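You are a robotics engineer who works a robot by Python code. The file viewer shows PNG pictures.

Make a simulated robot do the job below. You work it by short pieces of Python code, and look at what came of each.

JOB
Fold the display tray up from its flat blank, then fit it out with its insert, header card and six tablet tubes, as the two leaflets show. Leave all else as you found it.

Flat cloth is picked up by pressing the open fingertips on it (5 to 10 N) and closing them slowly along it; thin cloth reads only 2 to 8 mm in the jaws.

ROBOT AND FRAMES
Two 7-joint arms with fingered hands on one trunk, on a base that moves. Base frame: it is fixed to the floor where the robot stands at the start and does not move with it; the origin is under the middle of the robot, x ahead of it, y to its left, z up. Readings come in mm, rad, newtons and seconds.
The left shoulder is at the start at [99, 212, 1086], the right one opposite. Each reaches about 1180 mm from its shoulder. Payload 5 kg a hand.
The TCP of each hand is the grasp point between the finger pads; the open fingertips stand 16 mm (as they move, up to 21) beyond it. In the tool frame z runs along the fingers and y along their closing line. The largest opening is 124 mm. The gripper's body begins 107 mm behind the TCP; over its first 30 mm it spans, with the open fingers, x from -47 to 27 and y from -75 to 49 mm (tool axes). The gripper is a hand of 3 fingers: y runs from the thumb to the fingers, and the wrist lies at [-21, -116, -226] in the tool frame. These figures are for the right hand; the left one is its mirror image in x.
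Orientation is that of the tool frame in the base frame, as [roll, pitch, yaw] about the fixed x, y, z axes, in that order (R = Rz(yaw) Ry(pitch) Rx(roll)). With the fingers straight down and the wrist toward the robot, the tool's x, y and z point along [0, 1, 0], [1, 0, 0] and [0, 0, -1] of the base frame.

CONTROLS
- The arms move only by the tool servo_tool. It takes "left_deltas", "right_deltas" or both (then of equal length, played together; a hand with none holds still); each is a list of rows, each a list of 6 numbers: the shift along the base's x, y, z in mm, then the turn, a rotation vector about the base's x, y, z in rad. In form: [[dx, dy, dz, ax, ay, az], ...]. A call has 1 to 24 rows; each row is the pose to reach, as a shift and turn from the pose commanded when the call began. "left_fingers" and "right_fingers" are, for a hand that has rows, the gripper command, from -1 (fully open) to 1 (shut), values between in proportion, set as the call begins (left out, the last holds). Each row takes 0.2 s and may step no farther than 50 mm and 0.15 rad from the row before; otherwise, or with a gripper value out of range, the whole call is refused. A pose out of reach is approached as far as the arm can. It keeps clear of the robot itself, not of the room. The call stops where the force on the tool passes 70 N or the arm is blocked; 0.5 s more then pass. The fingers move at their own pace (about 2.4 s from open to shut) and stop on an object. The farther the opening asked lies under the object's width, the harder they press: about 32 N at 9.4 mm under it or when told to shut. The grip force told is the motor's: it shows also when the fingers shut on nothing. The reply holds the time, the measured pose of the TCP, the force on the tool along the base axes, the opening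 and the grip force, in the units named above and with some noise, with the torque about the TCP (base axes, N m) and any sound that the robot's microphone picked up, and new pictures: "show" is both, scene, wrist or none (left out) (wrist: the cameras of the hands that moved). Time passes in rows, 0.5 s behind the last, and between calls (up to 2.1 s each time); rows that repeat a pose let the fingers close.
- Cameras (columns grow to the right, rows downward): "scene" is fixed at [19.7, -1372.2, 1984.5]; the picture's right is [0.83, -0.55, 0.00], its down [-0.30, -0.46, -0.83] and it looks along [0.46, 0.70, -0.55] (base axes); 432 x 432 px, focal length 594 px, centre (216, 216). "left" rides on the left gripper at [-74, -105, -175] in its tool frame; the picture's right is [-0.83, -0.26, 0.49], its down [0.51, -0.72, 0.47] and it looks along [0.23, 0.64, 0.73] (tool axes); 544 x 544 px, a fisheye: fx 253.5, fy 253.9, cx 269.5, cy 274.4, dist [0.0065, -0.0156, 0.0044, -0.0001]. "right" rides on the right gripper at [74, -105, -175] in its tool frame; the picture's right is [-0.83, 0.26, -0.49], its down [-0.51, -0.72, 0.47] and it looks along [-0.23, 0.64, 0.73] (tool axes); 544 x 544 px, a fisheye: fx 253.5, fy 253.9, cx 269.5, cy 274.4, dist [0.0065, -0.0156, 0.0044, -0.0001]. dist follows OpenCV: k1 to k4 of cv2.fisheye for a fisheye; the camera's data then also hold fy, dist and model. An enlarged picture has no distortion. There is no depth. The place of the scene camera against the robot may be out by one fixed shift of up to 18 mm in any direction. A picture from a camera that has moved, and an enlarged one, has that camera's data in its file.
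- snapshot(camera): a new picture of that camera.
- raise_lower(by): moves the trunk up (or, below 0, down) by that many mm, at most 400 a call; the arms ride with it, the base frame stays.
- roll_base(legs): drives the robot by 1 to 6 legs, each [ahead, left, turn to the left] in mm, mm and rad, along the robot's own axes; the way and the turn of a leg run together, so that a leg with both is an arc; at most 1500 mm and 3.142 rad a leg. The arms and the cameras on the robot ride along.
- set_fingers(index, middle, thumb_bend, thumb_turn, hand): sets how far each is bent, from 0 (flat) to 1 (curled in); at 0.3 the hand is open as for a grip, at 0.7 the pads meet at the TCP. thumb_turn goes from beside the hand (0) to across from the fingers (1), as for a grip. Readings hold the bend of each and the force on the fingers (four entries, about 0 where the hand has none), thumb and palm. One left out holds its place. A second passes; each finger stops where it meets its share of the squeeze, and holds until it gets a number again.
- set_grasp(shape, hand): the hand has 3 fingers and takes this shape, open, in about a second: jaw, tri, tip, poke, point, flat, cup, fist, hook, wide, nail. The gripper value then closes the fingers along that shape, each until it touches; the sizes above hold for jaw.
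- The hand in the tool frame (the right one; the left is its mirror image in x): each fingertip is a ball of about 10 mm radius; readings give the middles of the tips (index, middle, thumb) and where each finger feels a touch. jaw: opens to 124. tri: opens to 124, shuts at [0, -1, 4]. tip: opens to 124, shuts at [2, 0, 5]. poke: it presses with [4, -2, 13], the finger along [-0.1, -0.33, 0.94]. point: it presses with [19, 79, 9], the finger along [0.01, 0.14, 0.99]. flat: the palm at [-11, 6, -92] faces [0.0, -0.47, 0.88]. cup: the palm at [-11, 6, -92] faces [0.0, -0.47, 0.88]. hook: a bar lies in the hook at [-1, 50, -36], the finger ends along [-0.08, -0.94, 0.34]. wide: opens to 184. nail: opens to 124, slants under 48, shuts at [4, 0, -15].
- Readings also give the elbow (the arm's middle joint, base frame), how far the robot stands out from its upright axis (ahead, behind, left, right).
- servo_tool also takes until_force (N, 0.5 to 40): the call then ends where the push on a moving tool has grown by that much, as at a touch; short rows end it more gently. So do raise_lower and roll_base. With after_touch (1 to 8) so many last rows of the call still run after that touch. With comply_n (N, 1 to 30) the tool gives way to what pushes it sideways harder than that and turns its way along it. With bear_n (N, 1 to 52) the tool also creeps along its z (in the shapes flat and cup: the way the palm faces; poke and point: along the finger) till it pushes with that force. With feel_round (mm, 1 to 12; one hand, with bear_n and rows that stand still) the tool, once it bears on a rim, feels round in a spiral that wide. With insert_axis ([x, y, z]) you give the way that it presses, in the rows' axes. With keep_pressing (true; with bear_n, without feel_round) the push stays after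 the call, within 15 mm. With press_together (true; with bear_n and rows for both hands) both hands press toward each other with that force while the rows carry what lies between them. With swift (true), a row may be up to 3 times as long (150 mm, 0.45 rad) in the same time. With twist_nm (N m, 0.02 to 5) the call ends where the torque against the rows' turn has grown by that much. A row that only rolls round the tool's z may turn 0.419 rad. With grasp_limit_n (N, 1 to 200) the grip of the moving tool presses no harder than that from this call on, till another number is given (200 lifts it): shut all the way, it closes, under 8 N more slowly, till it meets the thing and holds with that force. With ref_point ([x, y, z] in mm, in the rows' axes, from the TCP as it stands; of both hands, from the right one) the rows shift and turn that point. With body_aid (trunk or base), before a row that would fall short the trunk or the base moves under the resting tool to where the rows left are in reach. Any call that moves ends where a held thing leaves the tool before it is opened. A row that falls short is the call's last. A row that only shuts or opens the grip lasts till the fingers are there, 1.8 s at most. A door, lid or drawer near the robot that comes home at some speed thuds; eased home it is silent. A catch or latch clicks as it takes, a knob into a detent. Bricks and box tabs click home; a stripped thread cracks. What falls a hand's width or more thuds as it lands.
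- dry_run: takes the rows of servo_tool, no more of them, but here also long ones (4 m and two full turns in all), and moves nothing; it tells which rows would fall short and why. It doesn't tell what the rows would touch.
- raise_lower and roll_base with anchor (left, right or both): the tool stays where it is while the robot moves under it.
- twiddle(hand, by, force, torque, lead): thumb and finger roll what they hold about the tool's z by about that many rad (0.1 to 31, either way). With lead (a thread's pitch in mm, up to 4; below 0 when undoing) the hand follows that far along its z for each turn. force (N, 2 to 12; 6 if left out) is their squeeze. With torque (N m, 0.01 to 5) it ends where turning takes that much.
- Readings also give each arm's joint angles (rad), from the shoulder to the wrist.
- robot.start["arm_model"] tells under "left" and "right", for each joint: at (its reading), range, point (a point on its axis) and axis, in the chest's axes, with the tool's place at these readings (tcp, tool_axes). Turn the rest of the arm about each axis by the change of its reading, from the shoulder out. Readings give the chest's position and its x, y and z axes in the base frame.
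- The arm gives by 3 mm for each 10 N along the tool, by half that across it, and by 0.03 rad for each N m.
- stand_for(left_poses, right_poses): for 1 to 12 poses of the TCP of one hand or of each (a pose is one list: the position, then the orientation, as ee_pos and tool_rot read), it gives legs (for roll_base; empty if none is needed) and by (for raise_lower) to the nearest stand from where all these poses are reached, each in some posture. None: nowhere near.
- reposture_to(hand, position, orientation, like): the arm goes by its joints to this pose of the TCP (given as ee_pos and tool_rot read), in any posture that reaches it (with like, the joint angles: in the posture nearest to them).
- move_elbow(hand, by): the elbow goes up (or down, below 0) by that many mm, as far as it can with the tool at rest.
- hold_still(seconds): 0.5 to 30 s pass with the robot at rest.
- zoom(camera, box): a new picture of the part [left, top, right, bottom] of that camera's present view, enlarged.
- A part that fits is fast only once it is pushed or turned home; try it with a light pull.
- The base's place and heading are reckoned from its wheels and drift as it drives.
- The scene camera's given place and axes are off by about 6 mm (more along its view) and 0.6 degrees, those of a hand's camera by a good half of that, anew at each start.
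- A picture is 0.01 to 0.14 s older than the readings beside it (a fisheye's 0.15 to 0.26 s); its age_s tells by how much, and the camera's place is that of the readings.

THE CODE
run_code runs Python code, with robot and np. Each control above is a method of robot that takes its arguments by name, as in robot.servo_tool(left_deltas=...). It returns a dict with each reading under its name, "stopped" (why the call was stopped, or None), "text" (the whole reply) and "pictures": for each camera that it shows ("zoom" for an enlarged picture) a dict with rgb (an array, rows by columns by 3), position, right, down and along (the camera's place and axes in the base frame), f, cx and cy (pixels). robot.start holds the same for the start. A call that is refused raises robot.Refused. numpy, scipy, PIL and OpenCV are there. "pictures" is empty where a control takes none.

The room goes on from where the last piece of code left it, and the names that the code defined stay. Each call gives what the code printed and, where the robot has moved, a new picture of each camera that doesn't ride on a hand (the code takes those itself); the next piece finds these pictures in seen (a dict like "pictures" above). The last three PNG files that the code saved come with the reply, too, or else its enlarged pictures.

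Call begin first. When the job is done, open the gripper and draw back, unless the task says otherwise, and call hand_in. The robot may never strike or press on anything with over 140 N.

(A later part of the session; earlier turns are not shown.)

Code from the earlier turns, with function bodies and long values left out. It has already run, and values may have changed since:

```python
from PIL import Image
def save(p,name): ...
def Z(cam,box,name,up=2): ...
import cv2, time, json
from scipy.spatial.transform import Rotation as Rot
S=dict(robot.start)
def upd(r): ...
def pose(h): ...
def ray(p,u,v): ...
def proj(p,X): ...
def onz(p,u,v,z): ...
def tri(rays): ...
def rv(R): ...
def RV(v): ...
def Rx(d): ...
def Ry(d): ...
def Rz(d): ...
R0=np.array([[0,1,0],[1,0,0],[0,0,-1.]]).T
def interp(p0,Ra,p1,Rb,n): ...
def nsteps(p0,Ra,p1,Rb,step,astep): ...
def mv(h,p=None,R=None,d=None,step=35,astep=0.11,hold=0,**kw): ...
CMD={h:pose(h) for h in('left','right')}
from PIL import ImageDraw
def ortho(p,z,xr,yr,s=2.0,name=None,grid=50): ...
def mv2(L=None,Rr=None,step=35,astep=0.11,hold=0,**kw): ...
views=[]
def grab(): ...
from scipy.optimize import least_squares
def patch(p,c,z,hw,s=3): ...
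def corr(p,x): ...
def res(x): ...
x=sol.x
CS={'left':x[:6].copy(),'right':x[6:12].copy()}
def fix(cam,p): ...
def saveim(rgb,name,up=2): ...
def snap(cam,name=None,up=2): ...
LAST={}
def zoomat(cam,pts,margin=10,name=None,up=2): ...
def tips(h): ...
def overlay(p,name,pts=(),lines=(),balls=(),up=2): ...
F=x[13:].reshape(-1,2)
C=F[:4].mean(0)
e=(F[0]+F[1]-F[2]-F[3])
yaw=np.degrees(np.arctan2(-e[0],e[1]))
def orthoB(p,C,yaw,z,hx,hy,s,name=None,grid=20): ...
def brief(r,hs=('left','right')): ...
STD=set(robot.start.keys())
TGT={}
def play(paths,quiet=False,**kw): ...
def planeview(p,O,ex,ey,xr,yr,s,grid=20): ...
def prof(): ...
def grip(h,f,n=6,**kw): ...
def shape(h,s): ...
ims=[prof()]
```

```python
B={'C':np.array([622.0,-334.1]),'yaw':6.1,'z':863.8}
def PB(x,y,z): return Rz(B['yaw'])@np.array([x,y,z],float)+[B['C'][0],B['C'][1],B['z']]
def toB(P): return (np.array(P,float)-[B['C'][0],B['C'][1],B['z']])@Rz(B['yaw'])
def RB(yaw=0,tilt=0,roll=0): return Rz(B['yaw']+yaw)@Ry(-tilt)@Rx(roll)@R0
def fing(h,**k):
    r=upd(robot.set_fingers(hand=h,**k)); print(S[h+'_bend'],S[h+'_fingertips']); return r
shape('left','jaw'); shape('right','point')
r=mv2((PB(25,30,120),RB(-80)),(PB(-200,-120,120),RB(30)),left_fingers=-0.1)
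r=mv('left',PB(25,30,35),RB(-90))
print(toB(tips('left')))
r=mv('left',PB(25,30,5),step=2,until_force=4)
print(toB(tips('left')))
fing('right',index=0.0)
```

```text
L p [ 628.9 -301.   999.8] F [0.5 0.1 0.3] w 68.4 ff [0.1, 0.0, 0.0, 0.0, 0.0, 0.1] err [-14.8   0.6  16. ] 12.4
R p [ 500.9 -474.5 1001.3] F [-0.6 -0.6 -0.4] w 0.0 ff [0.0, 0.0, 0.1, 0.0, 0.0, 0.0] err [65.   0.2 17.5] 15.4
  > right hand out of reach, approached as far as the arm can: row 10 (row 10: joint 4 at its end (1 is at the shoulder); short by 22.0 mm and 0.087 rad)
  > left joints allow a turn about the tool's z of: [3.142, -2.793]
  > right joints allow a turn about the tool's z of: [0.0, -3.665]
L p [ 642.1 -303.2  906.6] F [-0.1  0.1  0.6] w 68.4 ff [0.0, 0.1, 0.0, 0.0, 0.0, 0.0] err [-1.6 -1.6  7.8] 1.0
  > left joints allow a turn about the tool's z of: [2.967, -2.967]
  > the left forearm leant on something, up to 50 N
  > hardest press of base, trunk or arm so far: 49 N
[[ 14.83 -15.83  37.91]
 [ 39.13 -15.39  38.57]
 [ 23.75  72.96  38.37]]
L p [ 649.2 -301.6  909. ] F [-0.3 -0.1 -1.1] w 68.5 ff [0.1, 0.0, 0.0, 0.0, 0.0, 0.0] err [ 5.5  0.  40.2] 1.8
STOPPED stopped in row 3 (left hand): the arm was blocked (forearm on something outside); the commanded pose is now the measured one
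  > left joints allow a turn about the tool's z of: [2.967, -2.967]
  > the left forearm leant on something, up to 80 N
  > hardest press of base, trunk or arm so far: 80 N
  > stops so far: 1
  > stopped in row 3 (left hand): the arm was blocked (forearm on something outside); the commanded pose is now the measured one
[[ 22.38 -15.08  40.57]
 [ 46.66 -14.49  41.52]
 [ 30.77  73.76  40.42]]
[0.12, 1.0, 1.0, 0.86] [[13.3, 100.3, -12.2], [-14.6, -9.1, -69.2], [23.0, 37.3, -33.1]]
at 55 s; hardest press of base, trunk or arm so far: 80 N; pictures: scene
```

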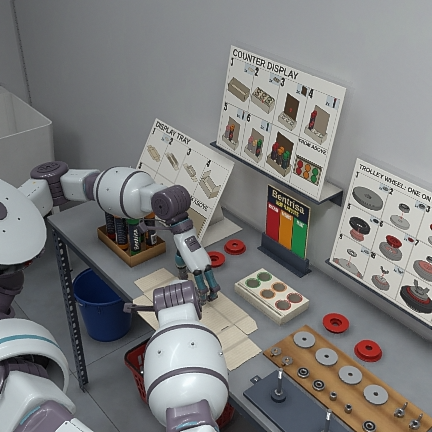

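```python
print(S['left_elbow'],S['left_joint angles'])
r=mv('left',d=[0,0,140],step=20)
print(S['left_elbow'],S['left_joint angles'],S['chest position'],S['trunk travel left (down, up)'])
p=Z('scene',[85,170,185,270],'a.png',2)
```

```text
[455.4, 207.7, 1058.4] [2.101, 0.799, -1.349, 1.993, 1.737, -1.096, -0.309]
L p [ 650.7 -301.1 1047. ] F [ 0.9  0.  -0.5] w 68.5 ff [0.0, 0.0, 0.1, 0.1, 0.1, 0.1] err [ 1.5  0.5 -2. ] 0.1
  > left joints allow a turn about the tool's z of: [2.618, -3.316]
  > hardest press of base, trunk or arm so far: 80 N
  > stops so far: 1
[469.4, 194.2, 1124.7] [2.251, 0.752, -1.241, 1.915, 1.888, -1.257, -0.271] [80.1, -320.1, 1103.0] [-276.0, 288.0]
at 57 s; hardest press of base, trunk or arm so far: 80 N; pictures: scene, a.png
```

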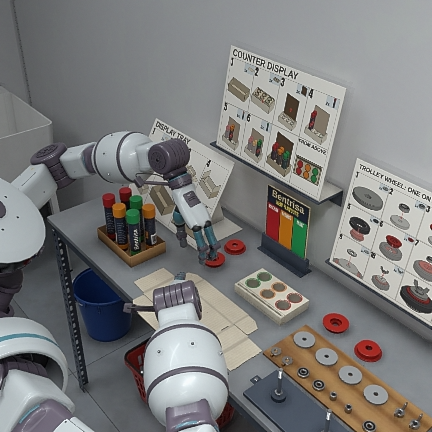

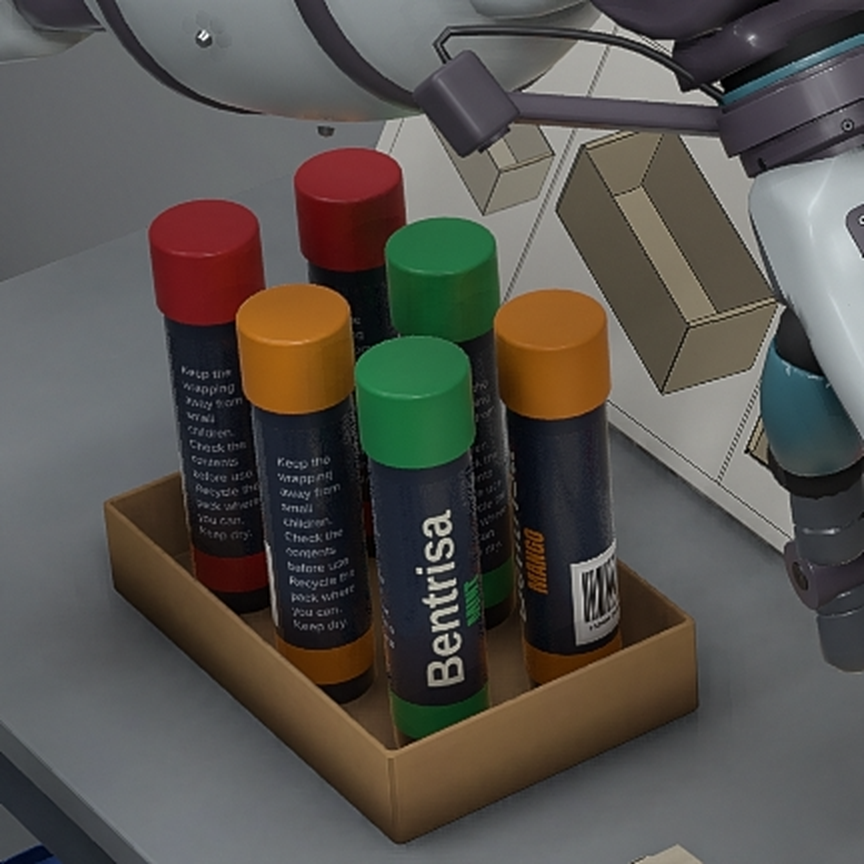

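```python
AM=robot.start['arm_model']
def fk(h,q=None):
    m=AM[h]; q=S[h+'_joint angles'] if q is None else q
    Rm=np.eye(3); t=np.zeros(3); pts=[]; axs=[]
    for i in range(7):
        P=Rm@np.array(m['point'][i])+t; a=Rm@np.array(m['axis'][i]); pts.append(P); axs.append(a)
        D=RV(a/np.linalg.norm(a)*(q[i]-m['at'][i])); Rm=D@Rm; t=D@(t-P)+P
    A=np.array(S['chest axes']).T; c=np.array(S['chest position'])
    return np.array(pts)@A.T+c, A@(Rm@np.array(m['tcp'])+t)+c, A@Rm@np.array(m['tool_axes']).T, np.array(axs)@A.T
for h in('left','right'):
    P,t,Rm,ax=fk(h); print(h,P,t,pose(h)[0],S[h+'_elbow'])
r=upd(robot.raise_lower(by=240)); CMD={h:pose(h) for h in('left','right')}; TGT={}
print(r['text'])
```

```text
left [[  96.53 -192.23 1091.27]
 [  96.68 -108.43 1091.27]
 [ 201.48  -10.53 1096.88]
 [ 468.62  192.84 1122.69]
 [ 549.54   82.96 1174.08]
 [ 652.66 -181.75 1271.34]
 [ 657.33 -215.2  1227.87]] [ 649.44 -301.75 1046.96] [ 650.7 -301.1 1047. ] [469.4, 194.2, 1124.7]
right [[  96.07 -448.13 1091.27]
 [  95.91 -531.83 1091.27]
 [ 117.6  -672.28 1111.38]
 [ 202.14 -993.31 1168.56]
 [ 293.73 -881.42 1186.92]
 [ 423.49 -610.96 1202.38]
 [ 448.22 -579.57 1164.62]] [ 498.77 -474.81 1001.14] [ 500.3 -474.9 1001.3] [205.5, -994.0, 1169.5]
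time: 60.4
left_ee_pos: [652.5, -300.7, 1286.7]
left_tool_rot: [3.128, -0.025, 0.111]
left_ft_force: [1.0, 0.1, 0.0]
left_ft_torque: [0.0, 0.04, -0.02]
left_gripper_width: 68.5
left_grasp_force: 0.2
left_shape: jaw
left_bend: [0.48, 0.48, 0.48, 1.0]
left_finger forces: [0.1, 0.0, 0.0, 0.1, 0.0, 0.0]
left_fingertips: [[-8.4, 44.4, 5.1], [15.9, 43.9, 4.8], [0.3, -44.4, 4.1]]
left_joint angles: [1.623, 0.567, -0.857, 1.754, 1.669, -1.546, -0.323]
left_elbow: [450.0, 127.1, 1261.4]
right_ee_pos: [502.2, -473.7, 1238.4]
right_tool_rot: [2.975, -0.067, 2.414]
right_ft_force: [0.1, 0.2, 0.4]
right_ft_torque: [0.0, 0.07, -0.03]
right_gripper_width: 68.6
right_grasp_force: 0.0
right_shape: fingers
right_bend: [0.0, 1.0, 1.0, 0.86]
right_finger forces: [0.0, 0.0, 0.0, 0.0, 0.0, 0.0]
right_fingertips: [[15.8, 119.9, -31.8], [-14.6, -9.1, -69.2], [23.0, 37.3, -33.1]]
right_joint angles: [-0.134, 2.032, 0.555, 2.379, 1.819, -0.522, 0.243]
right_elbow: [157.6, -950.9, 1532.9]
trunk travel left (down, up): [-520.0, 43.0]
robot x, y, heading: [0.7, -321.0, -0.003]
stands out: [712.0, 260.0, 541.0, 725.0]
chest position: [20.3, -319.5, 1341.7]
chest axes: [[0.9596, -0.0016, -0.2812], [0.0017, 1.0, 0.0001], [0.2812, -0.0006, 0.9596]]
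hardest press of base, trunk or arm so far: 80 N
stops so far: 1
at 60 s; hardest press of base, trunk or arm so far: 80 N; pictures: scene
```

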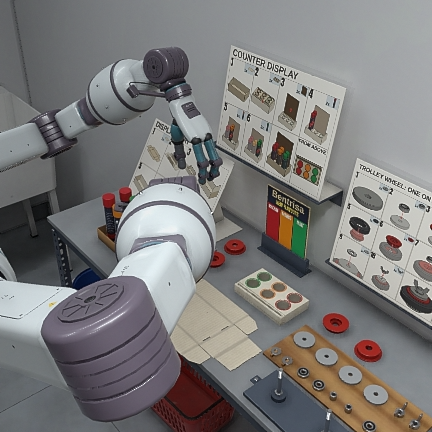

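```python
print('box corner',onz(p,398/2,842/2,862), onz(p,697/2,708/2,862), onz(p,114/2,592/2,862))
for z in(1010,1025,1040):
    print(z,[onz(p,u/2,v/2,z)[:2].round() for u,v in[(204,228),(349,176),(441,246),(293,314),(414,366),(551,318)]])
saveim(fix('left',views[0][1])['rgb'],'a.png'); saveim(fix('right',views[1][1])['rgb'],'b.png')
```

```text
box corner [589.57 -46.71 862.  ] [715.9  -36.43 862.  ] [569.02 148.23 862.  ]
1010 [array([618., 140.]), array([679., 144.]), array([684.,  81.]), array([620.,  69.]), array([640.,  15.]), array([694.,  16.])]
1025 [array([609., 117.]), array([668., 121.]), array([674.,  59.]), array([610.,  47.]), array([630.,  -6.]), array([684.,  -5.])]
1040 [array([600.,  94.]), array([658.,  97.]), array([664.,  37.]), array([601.,  25.]), array([621., -28.]), array([674., -26.])]
at 60 s; hardest press of base, trunk or arm so far: 80 N; pictures: a.png, b.png
```

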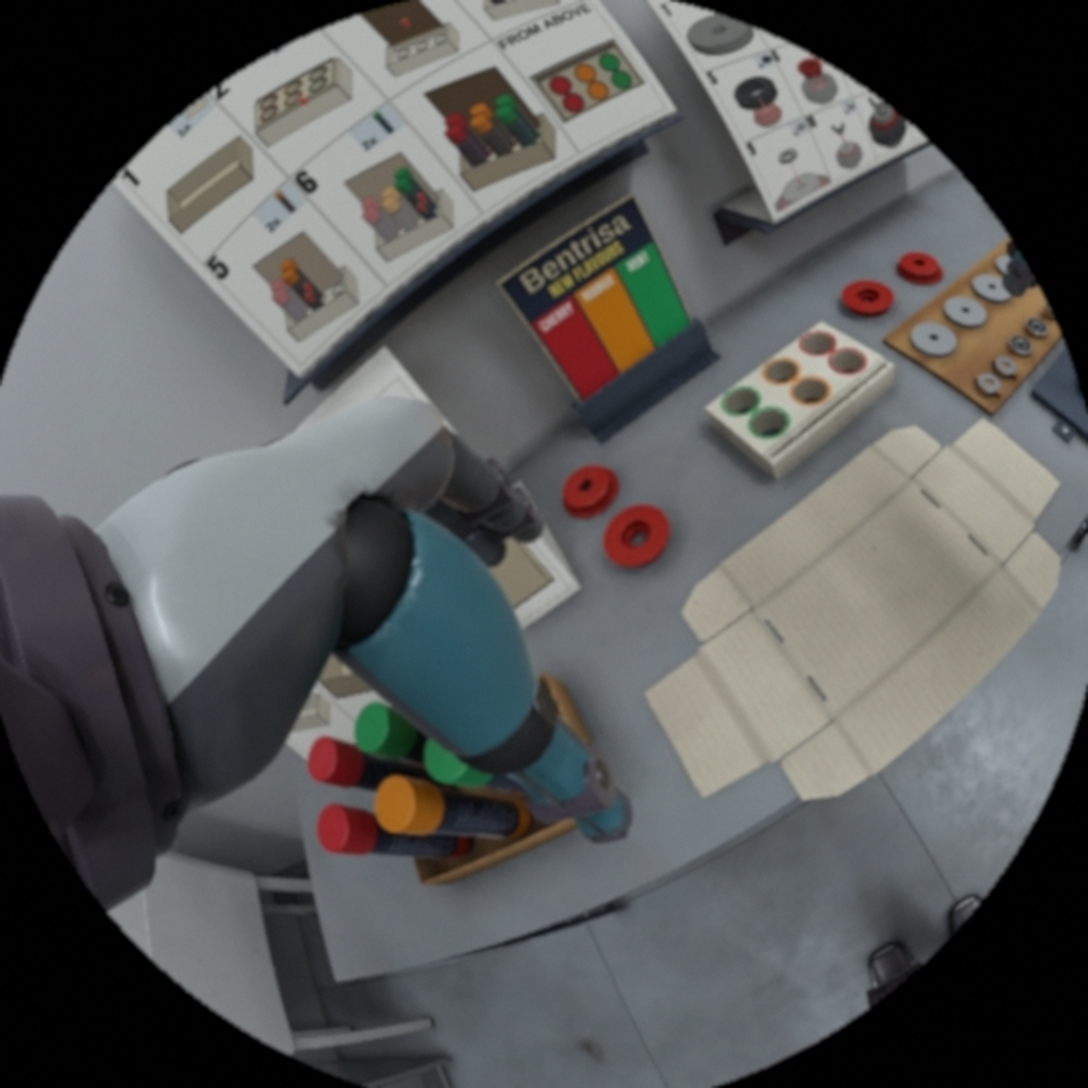

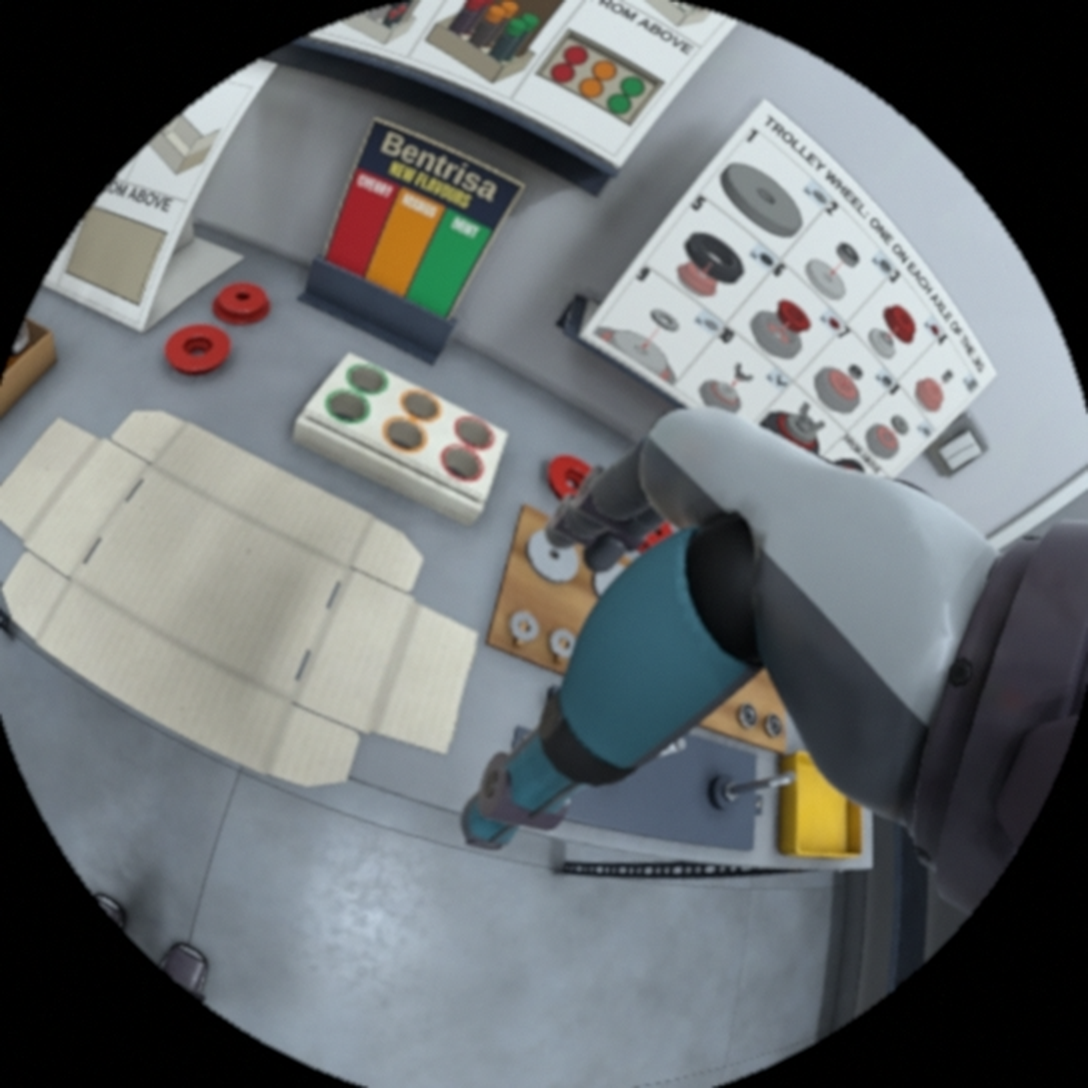

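```python
v0=fix('left',views[0][1]); v1=fix('right',views[1][1])
def T2(pa,a,pb,b,s=2):
    X,e=tri([ray(pa,a[0]/s,a[1]/s),ray(pb,b[0]/s,b[1]/s)]); return X.round(1),round(e[0],1)
for k,a,b in [('cardTL',(499,281),(373,119)),('cardTR',(635,197),(524,184)),('shelf',(682,119),(614,177)),('leaf',(386,348),(276,62)),('insFL',(706,407),(349,353)),('insFR',(823,324),(508,431)),('insNL',(772,459),(296,420)),('insNR',(895,364),(479,508))]:
    print(k,T2(v0,a,v1,b))
for a,b in [((337,829),(204,228)),((326,760),(349,176)),((375,728),(441,246)),((398,804),(293,314))]: print(T2(v0,a,p,b))
def boxd(X,lo,hi): return np.linalg.norm(np.maximum(np.maximum(np.array(lo)-X,X-np.array(hi)),0),axis=1).min()
OBS={'tubes':([580,-35,860],[705,140,1030]),'axles':([590,-1000,860],[680,-680,970]),'table':([520,-1200,700],[1100,330,865]),'leaflet':([800,-100,860],[1000,250,1000]),'leaftop':([880,-100,860],[1000,250,1130]),'shelf':([930,-500,1120],[1100,0,1500])}
def clear(h,pr=True):
    P,t,Rm,ax=fk(h)
    segs=[(np.linspace(P[3],P[4],6),65),(np.linspace(P[4],P[4]+(P[5]-P[4])*0.65,8),88),(np.linspace(P[5],P[6],3),60)]
    out={k:min(boxd(X,*b)-r_ for X,r_ in segs) for k,b in OBS.items()}
    k=min(out,key=out.get)
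    if pr: print(h,'clear',k,round(out[k]),'elbow',S[h+'_elbow'],'q',np.round(S[h+'_joint angles'],2))
    return out[k]
def go(h,p=None,R=None,d=None,seg=70,minclear=15,**kw):
    # guarded free move in pieces
    p0,Ra=CMD[h]; p1=p0.copy() if p is None else np.array(p,float)
    if d is not None: p1=p1+np.array(d,float)
    Rb=Ra if R is None else R
    last=clear(h,False)
    for P_,R_ in interp(p0,Ra,p1,Rb,nsteps(p0,Ra,p1,Rb,seg,0.35)):
        r=mv(h,P_,R_,quiet=True,**kw); c=clear(h,False)
        if r['stopped'] or r['short'] or (c<minclear+max(0,last-c) and c<last-1 and np.linalg.norm(P_-p1)>1e-6):
            clear(h); raise RuntimeError('go aborted')
        last=c
    brief(r,[h]); clear(h); return r
STD|={'hardest press of base, trunk or arm so far','stops so far',"left joints allow a turn about the tool's z of","right joints allow a turn about the tool's z of"}
clear('left');clear('right')
r=go('left',PB(25,30,100),RB(-75))
```

```text
cardTL (array([ 965.3, -192.9, 1095.5]), np.float64(0.2))
cardTR (array([ 986.4, -357.2, 1094.4]), np.float64(4.3))
shelf (array([ 953.1, -426.1, 1155.5]), np.float64(2.0))
leaf (array([ 924.4,  -78.9, 1126.7]), np.float64(2.8))
insFL (array([ 878.6, -302.2,  892.3]), np.float64(0.9))
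insFR (array([ 900.6, -483.6,  892.6]), np.float64(4.1))
insNL (array([ 770.3, -316.3,  894.9]), np.float64(1.9))
insNR (array([ 789.8, -494.3,  896.3]), np.float64(0.7))
(array([ 559.8,    4.7, 1100.7]), np.float64(4.9))
(array([ 631.8,   61.5, 1061.7]), np.float64(10.6))
(array([ 656.4,   41.9, 1032.4]), np.float64(10.6))
(array([ 580.6,   -3.9, 1061.8]), np.float64(7.9))
left clear tubes 200 elbow [450.0, 127.1, 1261.4] q [ 1.62  0.57 -0.86  1.75  1.67 -1.55 -0.32]
right clear axles 407 elbow [157.6, -950.9, 1532.9] q [-0.13  2.03  0.56  2.38  1.82 -0.52  0.24]
L p [ 640.7 -302.4  965.4] F [-0.2 -0.3  0. ] w 68.5 ff [0.1, 0.0, 0.1, 0.0, 0.1, 0.0] err [-3.  -0.8  1.6] 0.2
left clear tubes 45 elbow [358.0, 163.4, 1107.9] q [ 1.19  0.67 -1.02  1.87  1.24 -1.16 -0.21]
at 65 s; hardest press of base, trunk or arm so far: 80 N; pictures: scene
```

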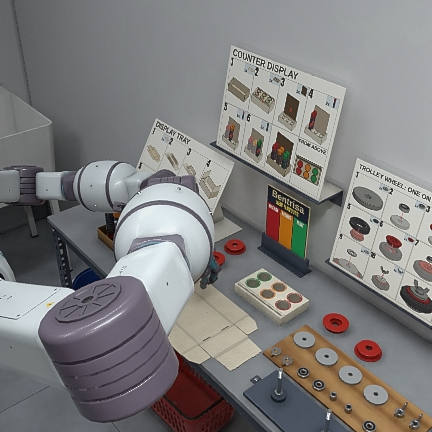

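```python
OBS['tubes']=([575,-40,860],[705,140,1040])
def elbow(h,by):
    r=upd(robot.move_elbow(hand=h,by=by)); brief(r,[h]); clear(h)
elbow('left',220)
r=go('left',PB(25,30,40),RB(-80))
```

```text
L p [ 640.8 -302.1  965.5] F [-0.7 -0.1 -0.1] w 68.5 ff [0.0, 0.0, 0.0, 0.0, 0.0, 0.0] err [-2.9 -0.5  1.7] 0.2
left clear tubes 100 elbow [416.4, 185.5, 1325.5] q [ 1.85  0.73 -1.88  1.87  1.52 -0.63 -0.08]
L p [ 642.4 -302.   904.2] F [ 0.1 -0.4  0.1] w 68.5 ff [0.0, 0.1, 0.1, 0.0, 0.0, 0.0] err [-1.3 -0.4  0.4] 0.1
left clear tubes 49 elbow [423.0, 174.7, 1287.8] q [ 1.76  0.7  -1.89  1.79  1.59 -0.59 -0.28]
at 69 s; hardest press of base, trunk or arm so far: 80 N; pictures: scene
```

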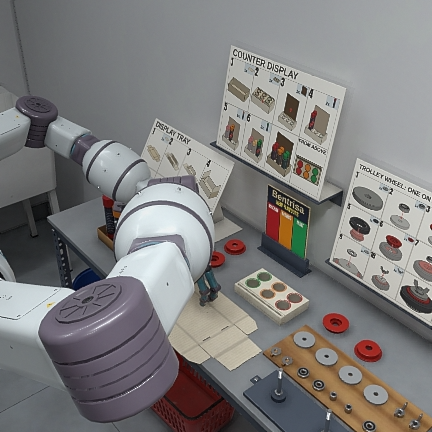

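```python
elbow('left',80)
r=mv('left',PB(25,30,25),step=8)
r=mv('left',PB(25,30,5),step=2,until_force=4)
print(toB(tips('left')), S['left_finger forces']); clear('left')
q=zoomat('left',[PB(a,b,0) for a in(-116,60) for b in(-100,100)],5,'a.png')
```

```text
L p [ 642.5 -301.7  904.1] F [0.  0.  0.1] w 68.5 ff [0.0, 0.0, 0.0, 0.1, 0.0, 0.0] err [-1.2 -0.1  0.3] 0.1
left clear tubes 74 elbow [446.7, 139.7, 1370.5] q [ 2.    0.6  -2.22  1.79  1.82 -0.36 -0.34]
L p [ 641.  -302.1  889.3] F [-0.8  0.5 -0.6] w 68.5 ff [0.1, 0.0, 0.0, 0.0, 0.0, 0.1] err [-2.7 -0.5  0.5] 0.1
L p [ 642.3 -301.8  878.5] F [-0.8  0.1  0.2] w 68.5 ff [0.0, 0.1, 0.1, 0.1, 0.1, 0.0] err [-1.4 -0.2  9.7] 0.1
STOPPED stopped in row 9 (left hand): the force on the tool changed by as much as was asked; the commanded pose now lies on the row's line, as far along as the tool got
  > stopped in row 9 (left hand): the force on the tool changed by as much as was asked; the commanded pose now lies on the row's line, as far along as the tool got
[[ 23.1  -15.23   9.68]
 [ 45.95 -10.06   9.75]
 [ 16.16  73.72  10.53]] [0.0, 0.1, 0.1, 0.1, 0.1, 0.0]
left clear tubes 48 elbow [449.5, 139.1, 1343.5] q [ 1.92  0.61 -2.18  1.76  1.75 -0.37 -0.33]
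at 73 s; hardest press of base, trunk or arm so far: 80 N; pictures: scene, a.png
```

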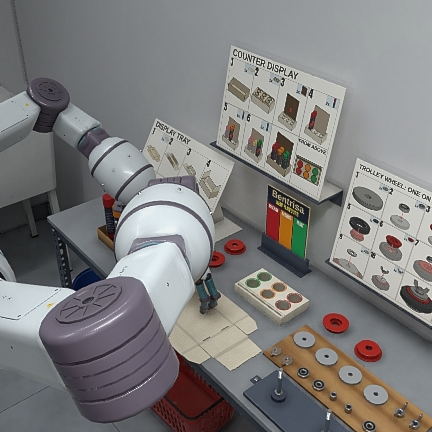

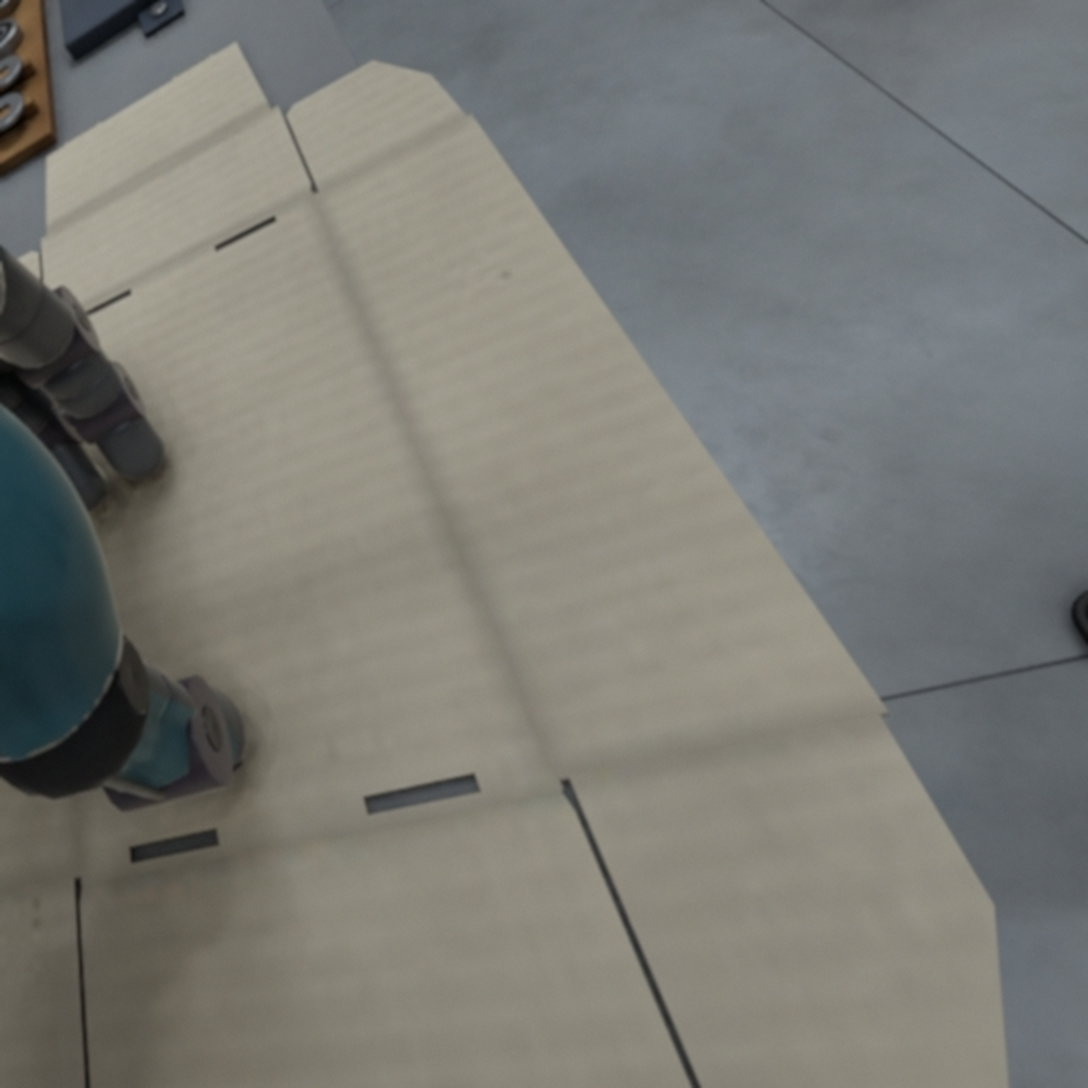

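```python
def dry(h,path):
    p0,Ra=CMD[h]
    r=robot.dry_run(**{h+'_deltas':[[float(x) for x in list(p-p0)+list(rv(R@Ra.T))] for p,R in path]}); print(r['text'][:700])
def tcp_for(h,i,P,R):  # TCP position so that fingertip i is at P
    return np.array(P)-R@np.array(S[h+'_fingertips'][i])
R=RB(0,25); a=(tcp_for('right',0,PB(-150,-60,60),R),R); b=(tcp_for('right',0,PB(-108,-60,-15),R),R)
dry('right',[a,b])
R=RB(35,25); a=(tcp_for('right',0,PB(-150,-60,60),R),R); b=(tcp_for('right',0,PB(-108,-60,-15),R),R)
dry('right',[a,b])
```

```text
right hand would fall short: row 1, 2 (row 1: joint 4 at its end (1 is at the shoulder); short by 348.0 mm and 0.663 rad; another posture of the arm reaches the last pose; with body_aid the robot looks for a place from which the rows are in reach)
right fingertips at the last pose, as now bent (base frame): [[519.0, -406.0, 852.0], [390.0, -449.0, 830.0], [443.0, -406.0, 818.0]]
right hand would fall short: row 1, 2 (row 1: joint 4 at its end (1 is at the shoulder); short by 279.0 mm and 0.227 rad; another posture of the arm reaches the last pose; with body_aid the robot looks for a place from which the rows are in reach)
right fingertips at the last pose, as now bent (base frame): [[519.0, -406.0, 852.0], [439.0, -515.0, 831.0], [457.0, -450.0, 817.0]]
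at 73 s; hardest press of base, trunk or arm so far: 80 N; pictures: scene
```

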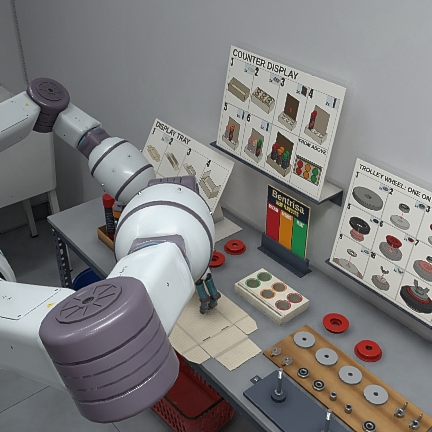

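```python
CMD['left']=pose('left')
r=mv('left',d=[0,0,110],step=25)
r=upd(robot.roll_base(legs=[[-170,0,0]])); CMD={h:pose(h) for h in('left','right')}; TGT={}
brief(r); print(S['robot x, y, heading'],S['chest position'])
r=go('left',PB(25,20,110),RB(-75))
R=RB(20,25); a=(tcp_for('right',0,PB(-150,-60,100),R),R); b=(tcp_for('right',0,PB(-108,-60,-15),R),R)
dry('right',[a,b])
q=snap('left'); orthoB(q,B['C'],B['yaw'],B['z'],130,240,2.5,'a.png');
```

```text
L p [ 641.1 -302.5  987.8] F [-0.4 -0.8 -0.5] w 68.5 ff [0.0, 0.0, 0.0, 0.0, 0.0, 0.1] err [-1.2 -0.7 -0.7] 0.0
L p [ 471.3 -302.9  987.2] F [ 0.4 -0.1 -0.1] w 68.5 ff [0.0, 0.0, 0.0, 0.0, 0.0, 0.0] err [0. 0. 0.] 0.0
R p [ 329.1 -475.2 1241.4] F [-0.7 -0.1  0.1] w 68.6 ff [0.1, 0.0, 0.1, 0.0, 0.0, 0.1] err [0. 0. 0.] 0.0
[-171.7, -321.9, 0.002] [-152.1, -319.9, 1341.0]
L p [ 647.2 -311.9  973.7] F [ 0.3  0.4 -0.3] w 68.5 ff [0.1, 0.0, 0.0, 0.0, 0.1, 0.0] err [ 2.5 -0.3 -0.1] 0.5
left clear tubes 121 elbow [309.0, 82.7, 1332.8] q [ 1.88  0.48 -1.92  1.31  2.07 -0.69 -0.63]
right hand would fall short: row 2 (row 2: joint 1, 2 at its end (1 is at the shoulder); short by 43.0 mm and 0.0 rad; another posture of the arm reaches the last pose; with body_aid the robot looks for a place from which the rows are in reach)
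right fingertips at the last pose, as now bent (base frame): [[523.0, -404.0, 848.0], [417.0, -490.0, 827.0], [452.0, -431.0, 814.0]]
at 80 s; hardest press of base, trunk or arm so far: 80 N; pictures: scene, a.png
```

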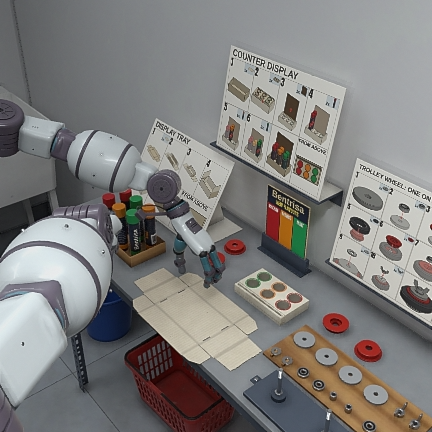

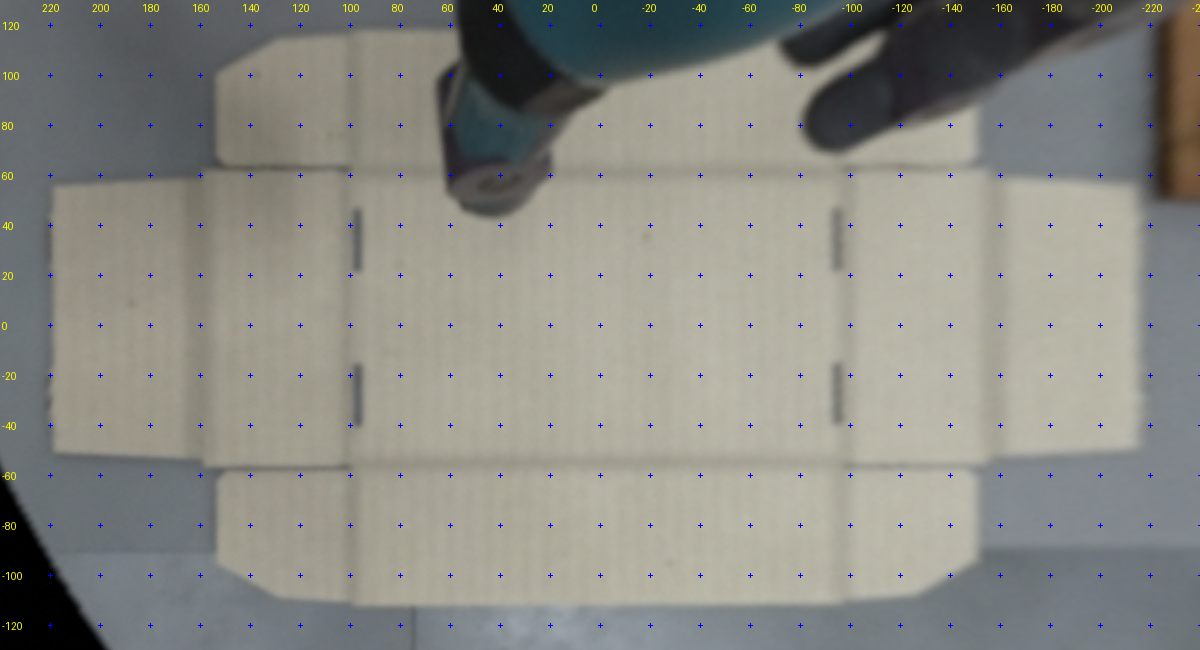

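```python
B['C']=PB(3,1,0)[:2]
clear('right'); elbow('right',-280)
R=RB(20,25); a=(tcp_for('right',0,PB(-160,-60,100),R),R); b=(tcp_for('right',0,PB(-108,-60,-15),R),R)
dry('right',[a,b])
```

```text
right clear axles 481 elbow [-11.7, -955.5, 1533.9] q [-0.13  2.03  0.56  2.38  1.82 -0.52  0.24]
R p [ 330.3 -475.2 1240. ] F [-0.3 -0.3  0.1] w 68.7 ff [0.0, 0.1, 0.1, 0.0, 0.0, 0.1] err [ 1.2  0.  -1.4] 0.1
  > right hand out of reach, approached as far as the arm can: row 1
right clear axles 484 elbow [27.3, -980.8, 1364.9] q [-1.13  1.84  1.69  2.38  1.62 -0.92  0.34]
right hand would fall short: row 2 (row 2: joint 1, 2 at its end (1 is at the shoulder); short by 45.0 mm and 0.0 rad; another posture of the arm reaches the last pose; with body_aid the robot looks for a place from which the rows are in reach)
right fingertips at the last pose, as now bent (base frame): [[525.0, -403.0, 848.0], [419.0, -489.0, 828.0], [454.0, -430.0, 814.0]]
at 83 s; hardest press of base, trunk or arm so far: 80 N; pictures: scene
```

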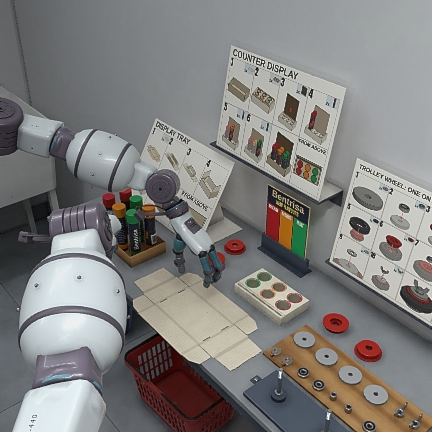

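```python
def ik(h,p,R,q0,wz=None):
    lo,hi=np.array(AM[h]['range']).T
    def f(q):
        P,t,Rm,_=fk(h,q); e=[(t-p),rv(Rm@R.T)*300,(q-q0)*2.0,20*np.maximum(0,np.abs(q-(lo+hi)/2)-((hi-lo)/2-0.3))]
        if wz is not None: e.append([(P[3][2]-wz)*0.05])
        return np.concatenate(e)
    s=least_squares(f,np.clip(q0,lo+1e-3,hi-1e-3),bounds=(lo,hi)); return s.x,np.linalg.norm(s.fun[:6])
R=RB(20,25); pa=tcp_for('right',0,PB(-160,-60,150),R)
for P_ in (pa,tcp_for('right',0,PB(-108,-60,-15),R)):
    q,e=ik('right',P_,R,np.array([0.8,0.8,1.2,2.0,1.0,-0.8,0.3])); print(q,e,fk('right',q)[0][3])
q,e=ik('right',pa,R,np.array([0.8,0.8,1.2,2.0,1.0,-0.8,0.3]))
for t in np.linspace(0,1,6):
    P,tt,_,_=fk('right',np.array(S['right_joint angles'])*(1-t)+q*t); print(P[3],P[5],tt)
```

```text
[ 0.18  0.43 -0.13  2.32  0.49 -1.01 -0.01] 0.12479475486001806 [-145.14 -728.86  899.39]
[ 0.17  0.33 -0.18  1.94  0.54 -0.69 -0.27] 0.017763182082081625 [-151.5  -679.3   880.59]
[  25.67 -984.21 1367.28] [ 254.   -612.03 1442.64] [ 329.13 -475.53 1241.56]
[ -103.56 -1011.49  1341.37] [ 228.85 -724.4  1399.92] [ 354.97 -646.08 1193.35]
[-206.65 -999.19 1252.03] [ 185.83 -805.08 1320.04] [ 332.81 -763.68 1116.58]
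[-253.16 -945.12 1123.06] [ 160.58 -812.86 1210.62] [ 314.92 -775.39 1011.91]
[-229.55 -852.23  992.29] [ 178.33 -730.56 1115.45] [ 340.02 -667.07  929.6 ]
[-145.14 -728.86  899.39] [ 223.32 -572.84 1089.75] [ 393.68 -465.56  934.25]
at 83 s; hardest press of base, trunk or arm so far: 80 N; pictures: none, as the robot has not moved
```

```python
def repost(h,p,R,like=None):
    k={} if like is None else {'like':[float(v) for v in like]}
    r=upd(robot.reposture_to(hand=h,position=[float(v) for v in p],orientation=[float(v) for v in Rot.from_matrix(R).as_euler('xyz')],**k))
    TGT[h]=(np.array(p,float),R); CMD[h]=TGT[h] if np.linalg.norm(pose(h)[0]-p)<5 else pose(h); brief(r,[h]); clear(h); return r
R=RB(20,25); pa=tcp_for('right',0,PB(-160,-60,150),R)
q,e=ik('right',pa,R,np.array([0.1,0.8,0.3,2.2,0.8,-0.9,0.0]),1030); print(q,e,fk('right',q)[0][3])
repost('right',pa,R,q)
r=go('left',PB(28,20,25),RB(-80))
def press(h,n=10,rows=4):
    return play({h:[CMD[h]]*rows},bear_n=n,keep_pressing=True)
r=mv('left',PB(28,20,17),step=4)
press('left'); print(toB(tips('left')),S['left_finger forces'])
```

```text
[ 0.35  0.87 -0.49  2.32  0.3  -0.81  0.56] 0.1274212610661533 [ -80.23 -887.74 1018.89]
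R p [ 392.9 -464.9  935.4] F [ 0.2 -0.8  0.9] w 68.7 ff [0.1, 0.1, 0.0, 0.1, 0.0, 0.0] err [-0.7  0.6  1.1] 0.3
right clear table 262 elbow [-82.4, -885.8, 1016.8] q [ 0.35  0.87 -0.48  2.32  0.31 -0.82  0.55]
L p [ 651.8 -309.7  890.2] F [ 0.2  0.9 -0.5] w 68.5 ff [0.1, 0.0, 0.0, 0.1, 0.0, 0.1] err [1.2 0.2 1.4] 0.3
left clear tubes 53 elbow [313.1, 61.2, 1270.6] q [ 1.74  0.44 -1.86  1.17  2.11 -0.71 -0.85]
L p [ 651.8 -310.2  881.1] F [ 0.8 -0.8 -0.5] w 68.5 ff [0.1, 0.1, 0.1, 0.0, 0.0, 0.0] err [ 1.2 -0.3  0.3] 0.3
L p [ 651.5 -310.9  878. ] F [-0.4  0.5 10.6] w 68.5 ff [2.9, 3.5, 0.0, 0.0, 5.2, 0.1] err [ 0.9 -1.  -2.8] 0.2
  > left_mean force: [-0.45, 0.46, 7.92]
  > left_still pressing with: 10
  > left_touch: [[-13.7, 46.2, 15.4], [12.3, 41.8, 16.5], [-4.7, -51.2, 15.7]]
  > right_mean force: [-0.02, -0.07, 0.48]
[[ 26.55 -24.51   9.65]
 [ 51.78 -20.7   10.88]
 [ 21.01  63.86  11.27]] [2.9, 3.5, 0.0, 0.0, 5.2, 0.1]
at 93 s; hardest press of base, trunk or arm so far: 80 N; pictures: scene
```

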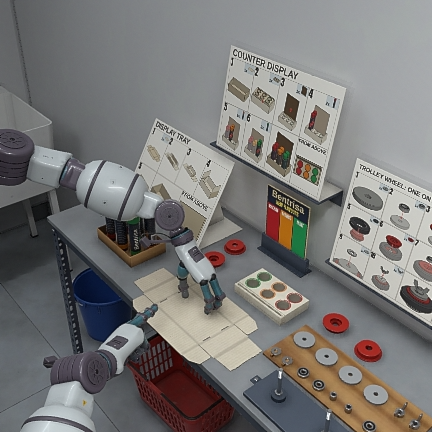

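```python
R=RB(15,28)
r=go('right',tcp_for('right',0,PB(-150,-45,-22),R),R)
print(toB(tips('right')))
q=zoomat('right',[PB(a,b,0) for a in(-160,0) for b in(-100,100)],5)
def blanklines():
    L=[]
    for x_ in(-116,-58.5,58.5,116): L.append((PB(x_,-100,0),PB(x_,100,0)))
    for y_ in(-100,100): L.append((PB(-116,y_,0),PB(116,y_,0)))
    return L
overlay(q,'a.png',lines=blanklines(),balls=tips('right'))
q=zoomat('left',[PB(a,b,0) for a in(-180,0) for b in(-150,50)],5)
overlay(q,'b.png',lines=blanklines(),balls=tips('right'))
```

```text
R p [ 400.7 -442.3  757.3] F [0.4 0.7 0.1] w 68.7 ff [0.0, 0.0, 0.0, 0.0, 0.0, 0.0] err [-0.7 -1.4 -0.1] 0.1
  > left_still pressing with: 10
  > left_touch: [[-13.8, 46.9, 15.7], [11.7, 43.0, 16.1], [-5.5, -49.9, 15.8]]
right clear table 198 elbow [-155.2, -784.2, 923.6] q [ 0.17  0.59 -0.49  2.01 -0.04 -0.52  0.54]
[[-150.7   -46.33  -22.2 ]
 [-270.85 -108.52  -48.78]
 [-223.65  -58.42  -59.74]]
at 96 s; hardest press of base, trunk or arm so far: 80 N; pictures: scene, a.png, b.png
```

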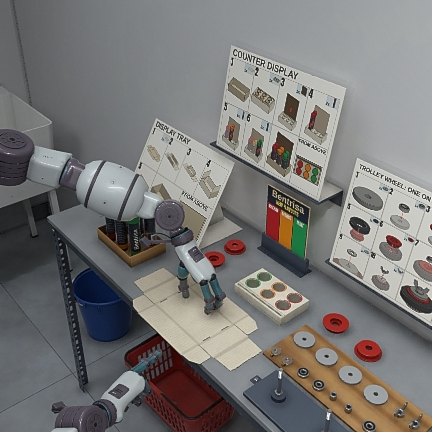

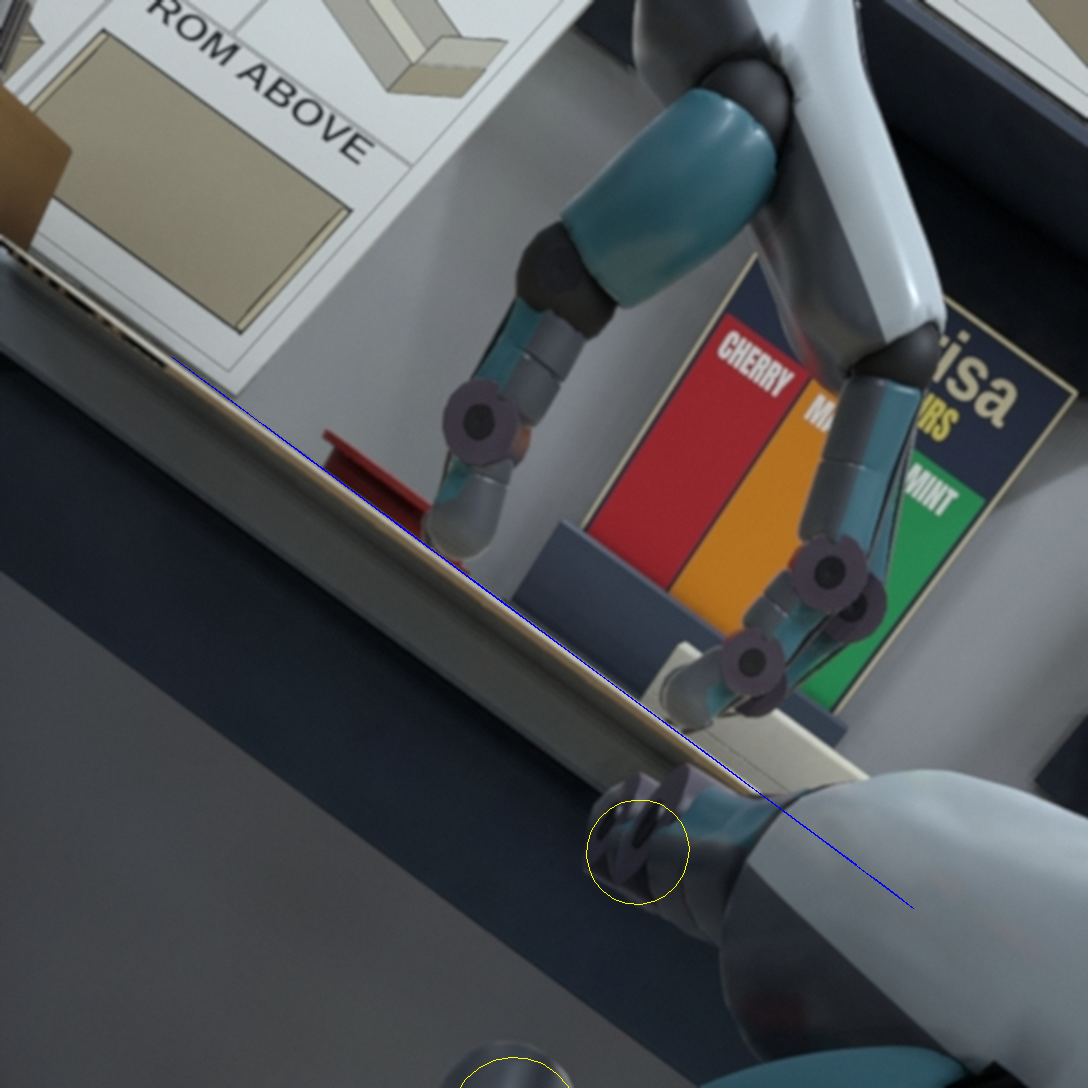

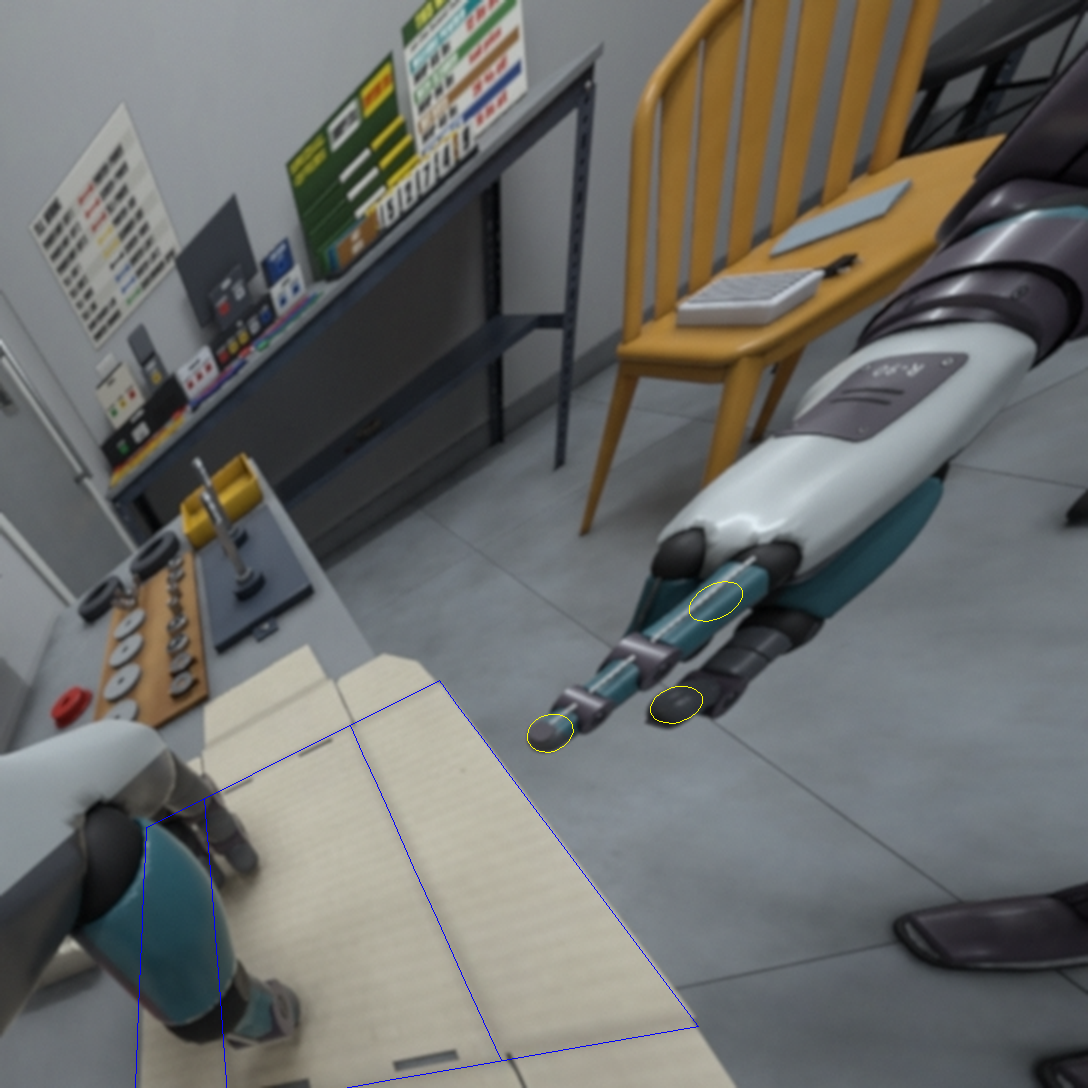

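```python
def tippath(h,i,wps,step=8,astep=0.06):
    # wps: list of (P,R) for fingertip i; interpolated
    t=np.array(S[h+'_fingertips'][i]); p0,Ra=CMD[h]; P0=p0+Ra@t; out=[]
    for P,R in wps:
        for P_,R_ in interp(P0,Ra,np.array(P),R,nsteps(P0,Ra,np.array(P),R,step,astep)): out.append((P_-R_@t,R_))
        P0,Ra=np.array(P),R
    return out
def nearpt(th,r=50,y=-45):
    ph=np.radians(th)-np.arcsin(11/r); return PB(-58.5-r*np.cos(ph),y,-0.8+r*np.sin(ph))
r=play({'right':tippath('right',0,[(PB(-109,-45,-20),RB(15,28)),(PB(-109,-45,16),RB(15,28))],step=5)})
q=snap('left'); 
wps=[(nearpt(th),RB(15,28-(th-40)*0.25)) for th in range(40,91,10)]
r=play({'right':tippath('right',0,wps,step=6)})
def walllines(th,side=-1):
    t=np.radians(th); x_=side*(58.5+57.5*np.cos(t)); z_=57.5*np.sin(t)
    return [(PB(x_,-100,z_),PB(x_,100,z_)),(PB(side*58.5,100,0),PB(x_,100,z_)),(PB(side*58.5,-100,0),PB(x_,-100,z_)),(PB(side*58.5,-100,0),PB(side*58.5,100,0))]
q=zoomat('left',[PB(a,b,0) for a in(-120,0) for b in(-150,100)],5); overlay(q,'a.png',lines=walllines(90),balls=tips('right'))
r=play({'right':tippath('right',0,[(PB(-135,-45,48),RB(15,15))],step=10)})
q=zoomat('left',[PB(a,b,0) for a in(-120,0) for b in(-150,100)],5); overlay(q,'b.png',lines=walllines(90)+walllines(60)+walllines(30),balls=tips('right'))
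```

```text
R p [ 441.5 -438.8  794.8] F [-0.7 -0.6 -3.8] w 73.6 ff [3.1, 0.0, 0.0, 0.0, 0.0, 0.0] err [-0.6 -2.2 -0.6] 0.6
  > left_still pressing with: 10
  > left_touch: [[-13.4, 46.4, 15.6], -, [-4.3, -51.5, 15.6]]
  > right_touch: [[11.5, 136.4, -39.5], -, -]
R p [ 463.6 -441.8  842.8] F [-1.8  1.3 -0.9] w 73.6 ff [1.5, 0.0, 0.0, 0.1, 0.0, 0.1] err [-0.6 -1.   2.4] 0.3
  > left_still pressing with: 10
  > left_touch: [[-13.3, 45.6, 16.1], [11.2, 42.1, 15.8], [-5.4, -50.5, 16.1]]
  > right_touch: [[24.7, 132.7, -39.1], -, -]
R p [ 400.5 -457.2  841. ] F [0.2 0.4 0. ] w 67.0 ff [0.0, 0.0, 0.0, 0.1, 0.1, 0.0] err [-1.3 -0.1  0.5] 0.2
  > left_still pressing with: 10
  > left_touch: [-, [11.0, 41.5, 16.1], [-4.5, -50.5, 16.2]]
at 106 s; hardest press of base, trunk or arm so far: 80 N; pictures: scene, a.png, b.png
```

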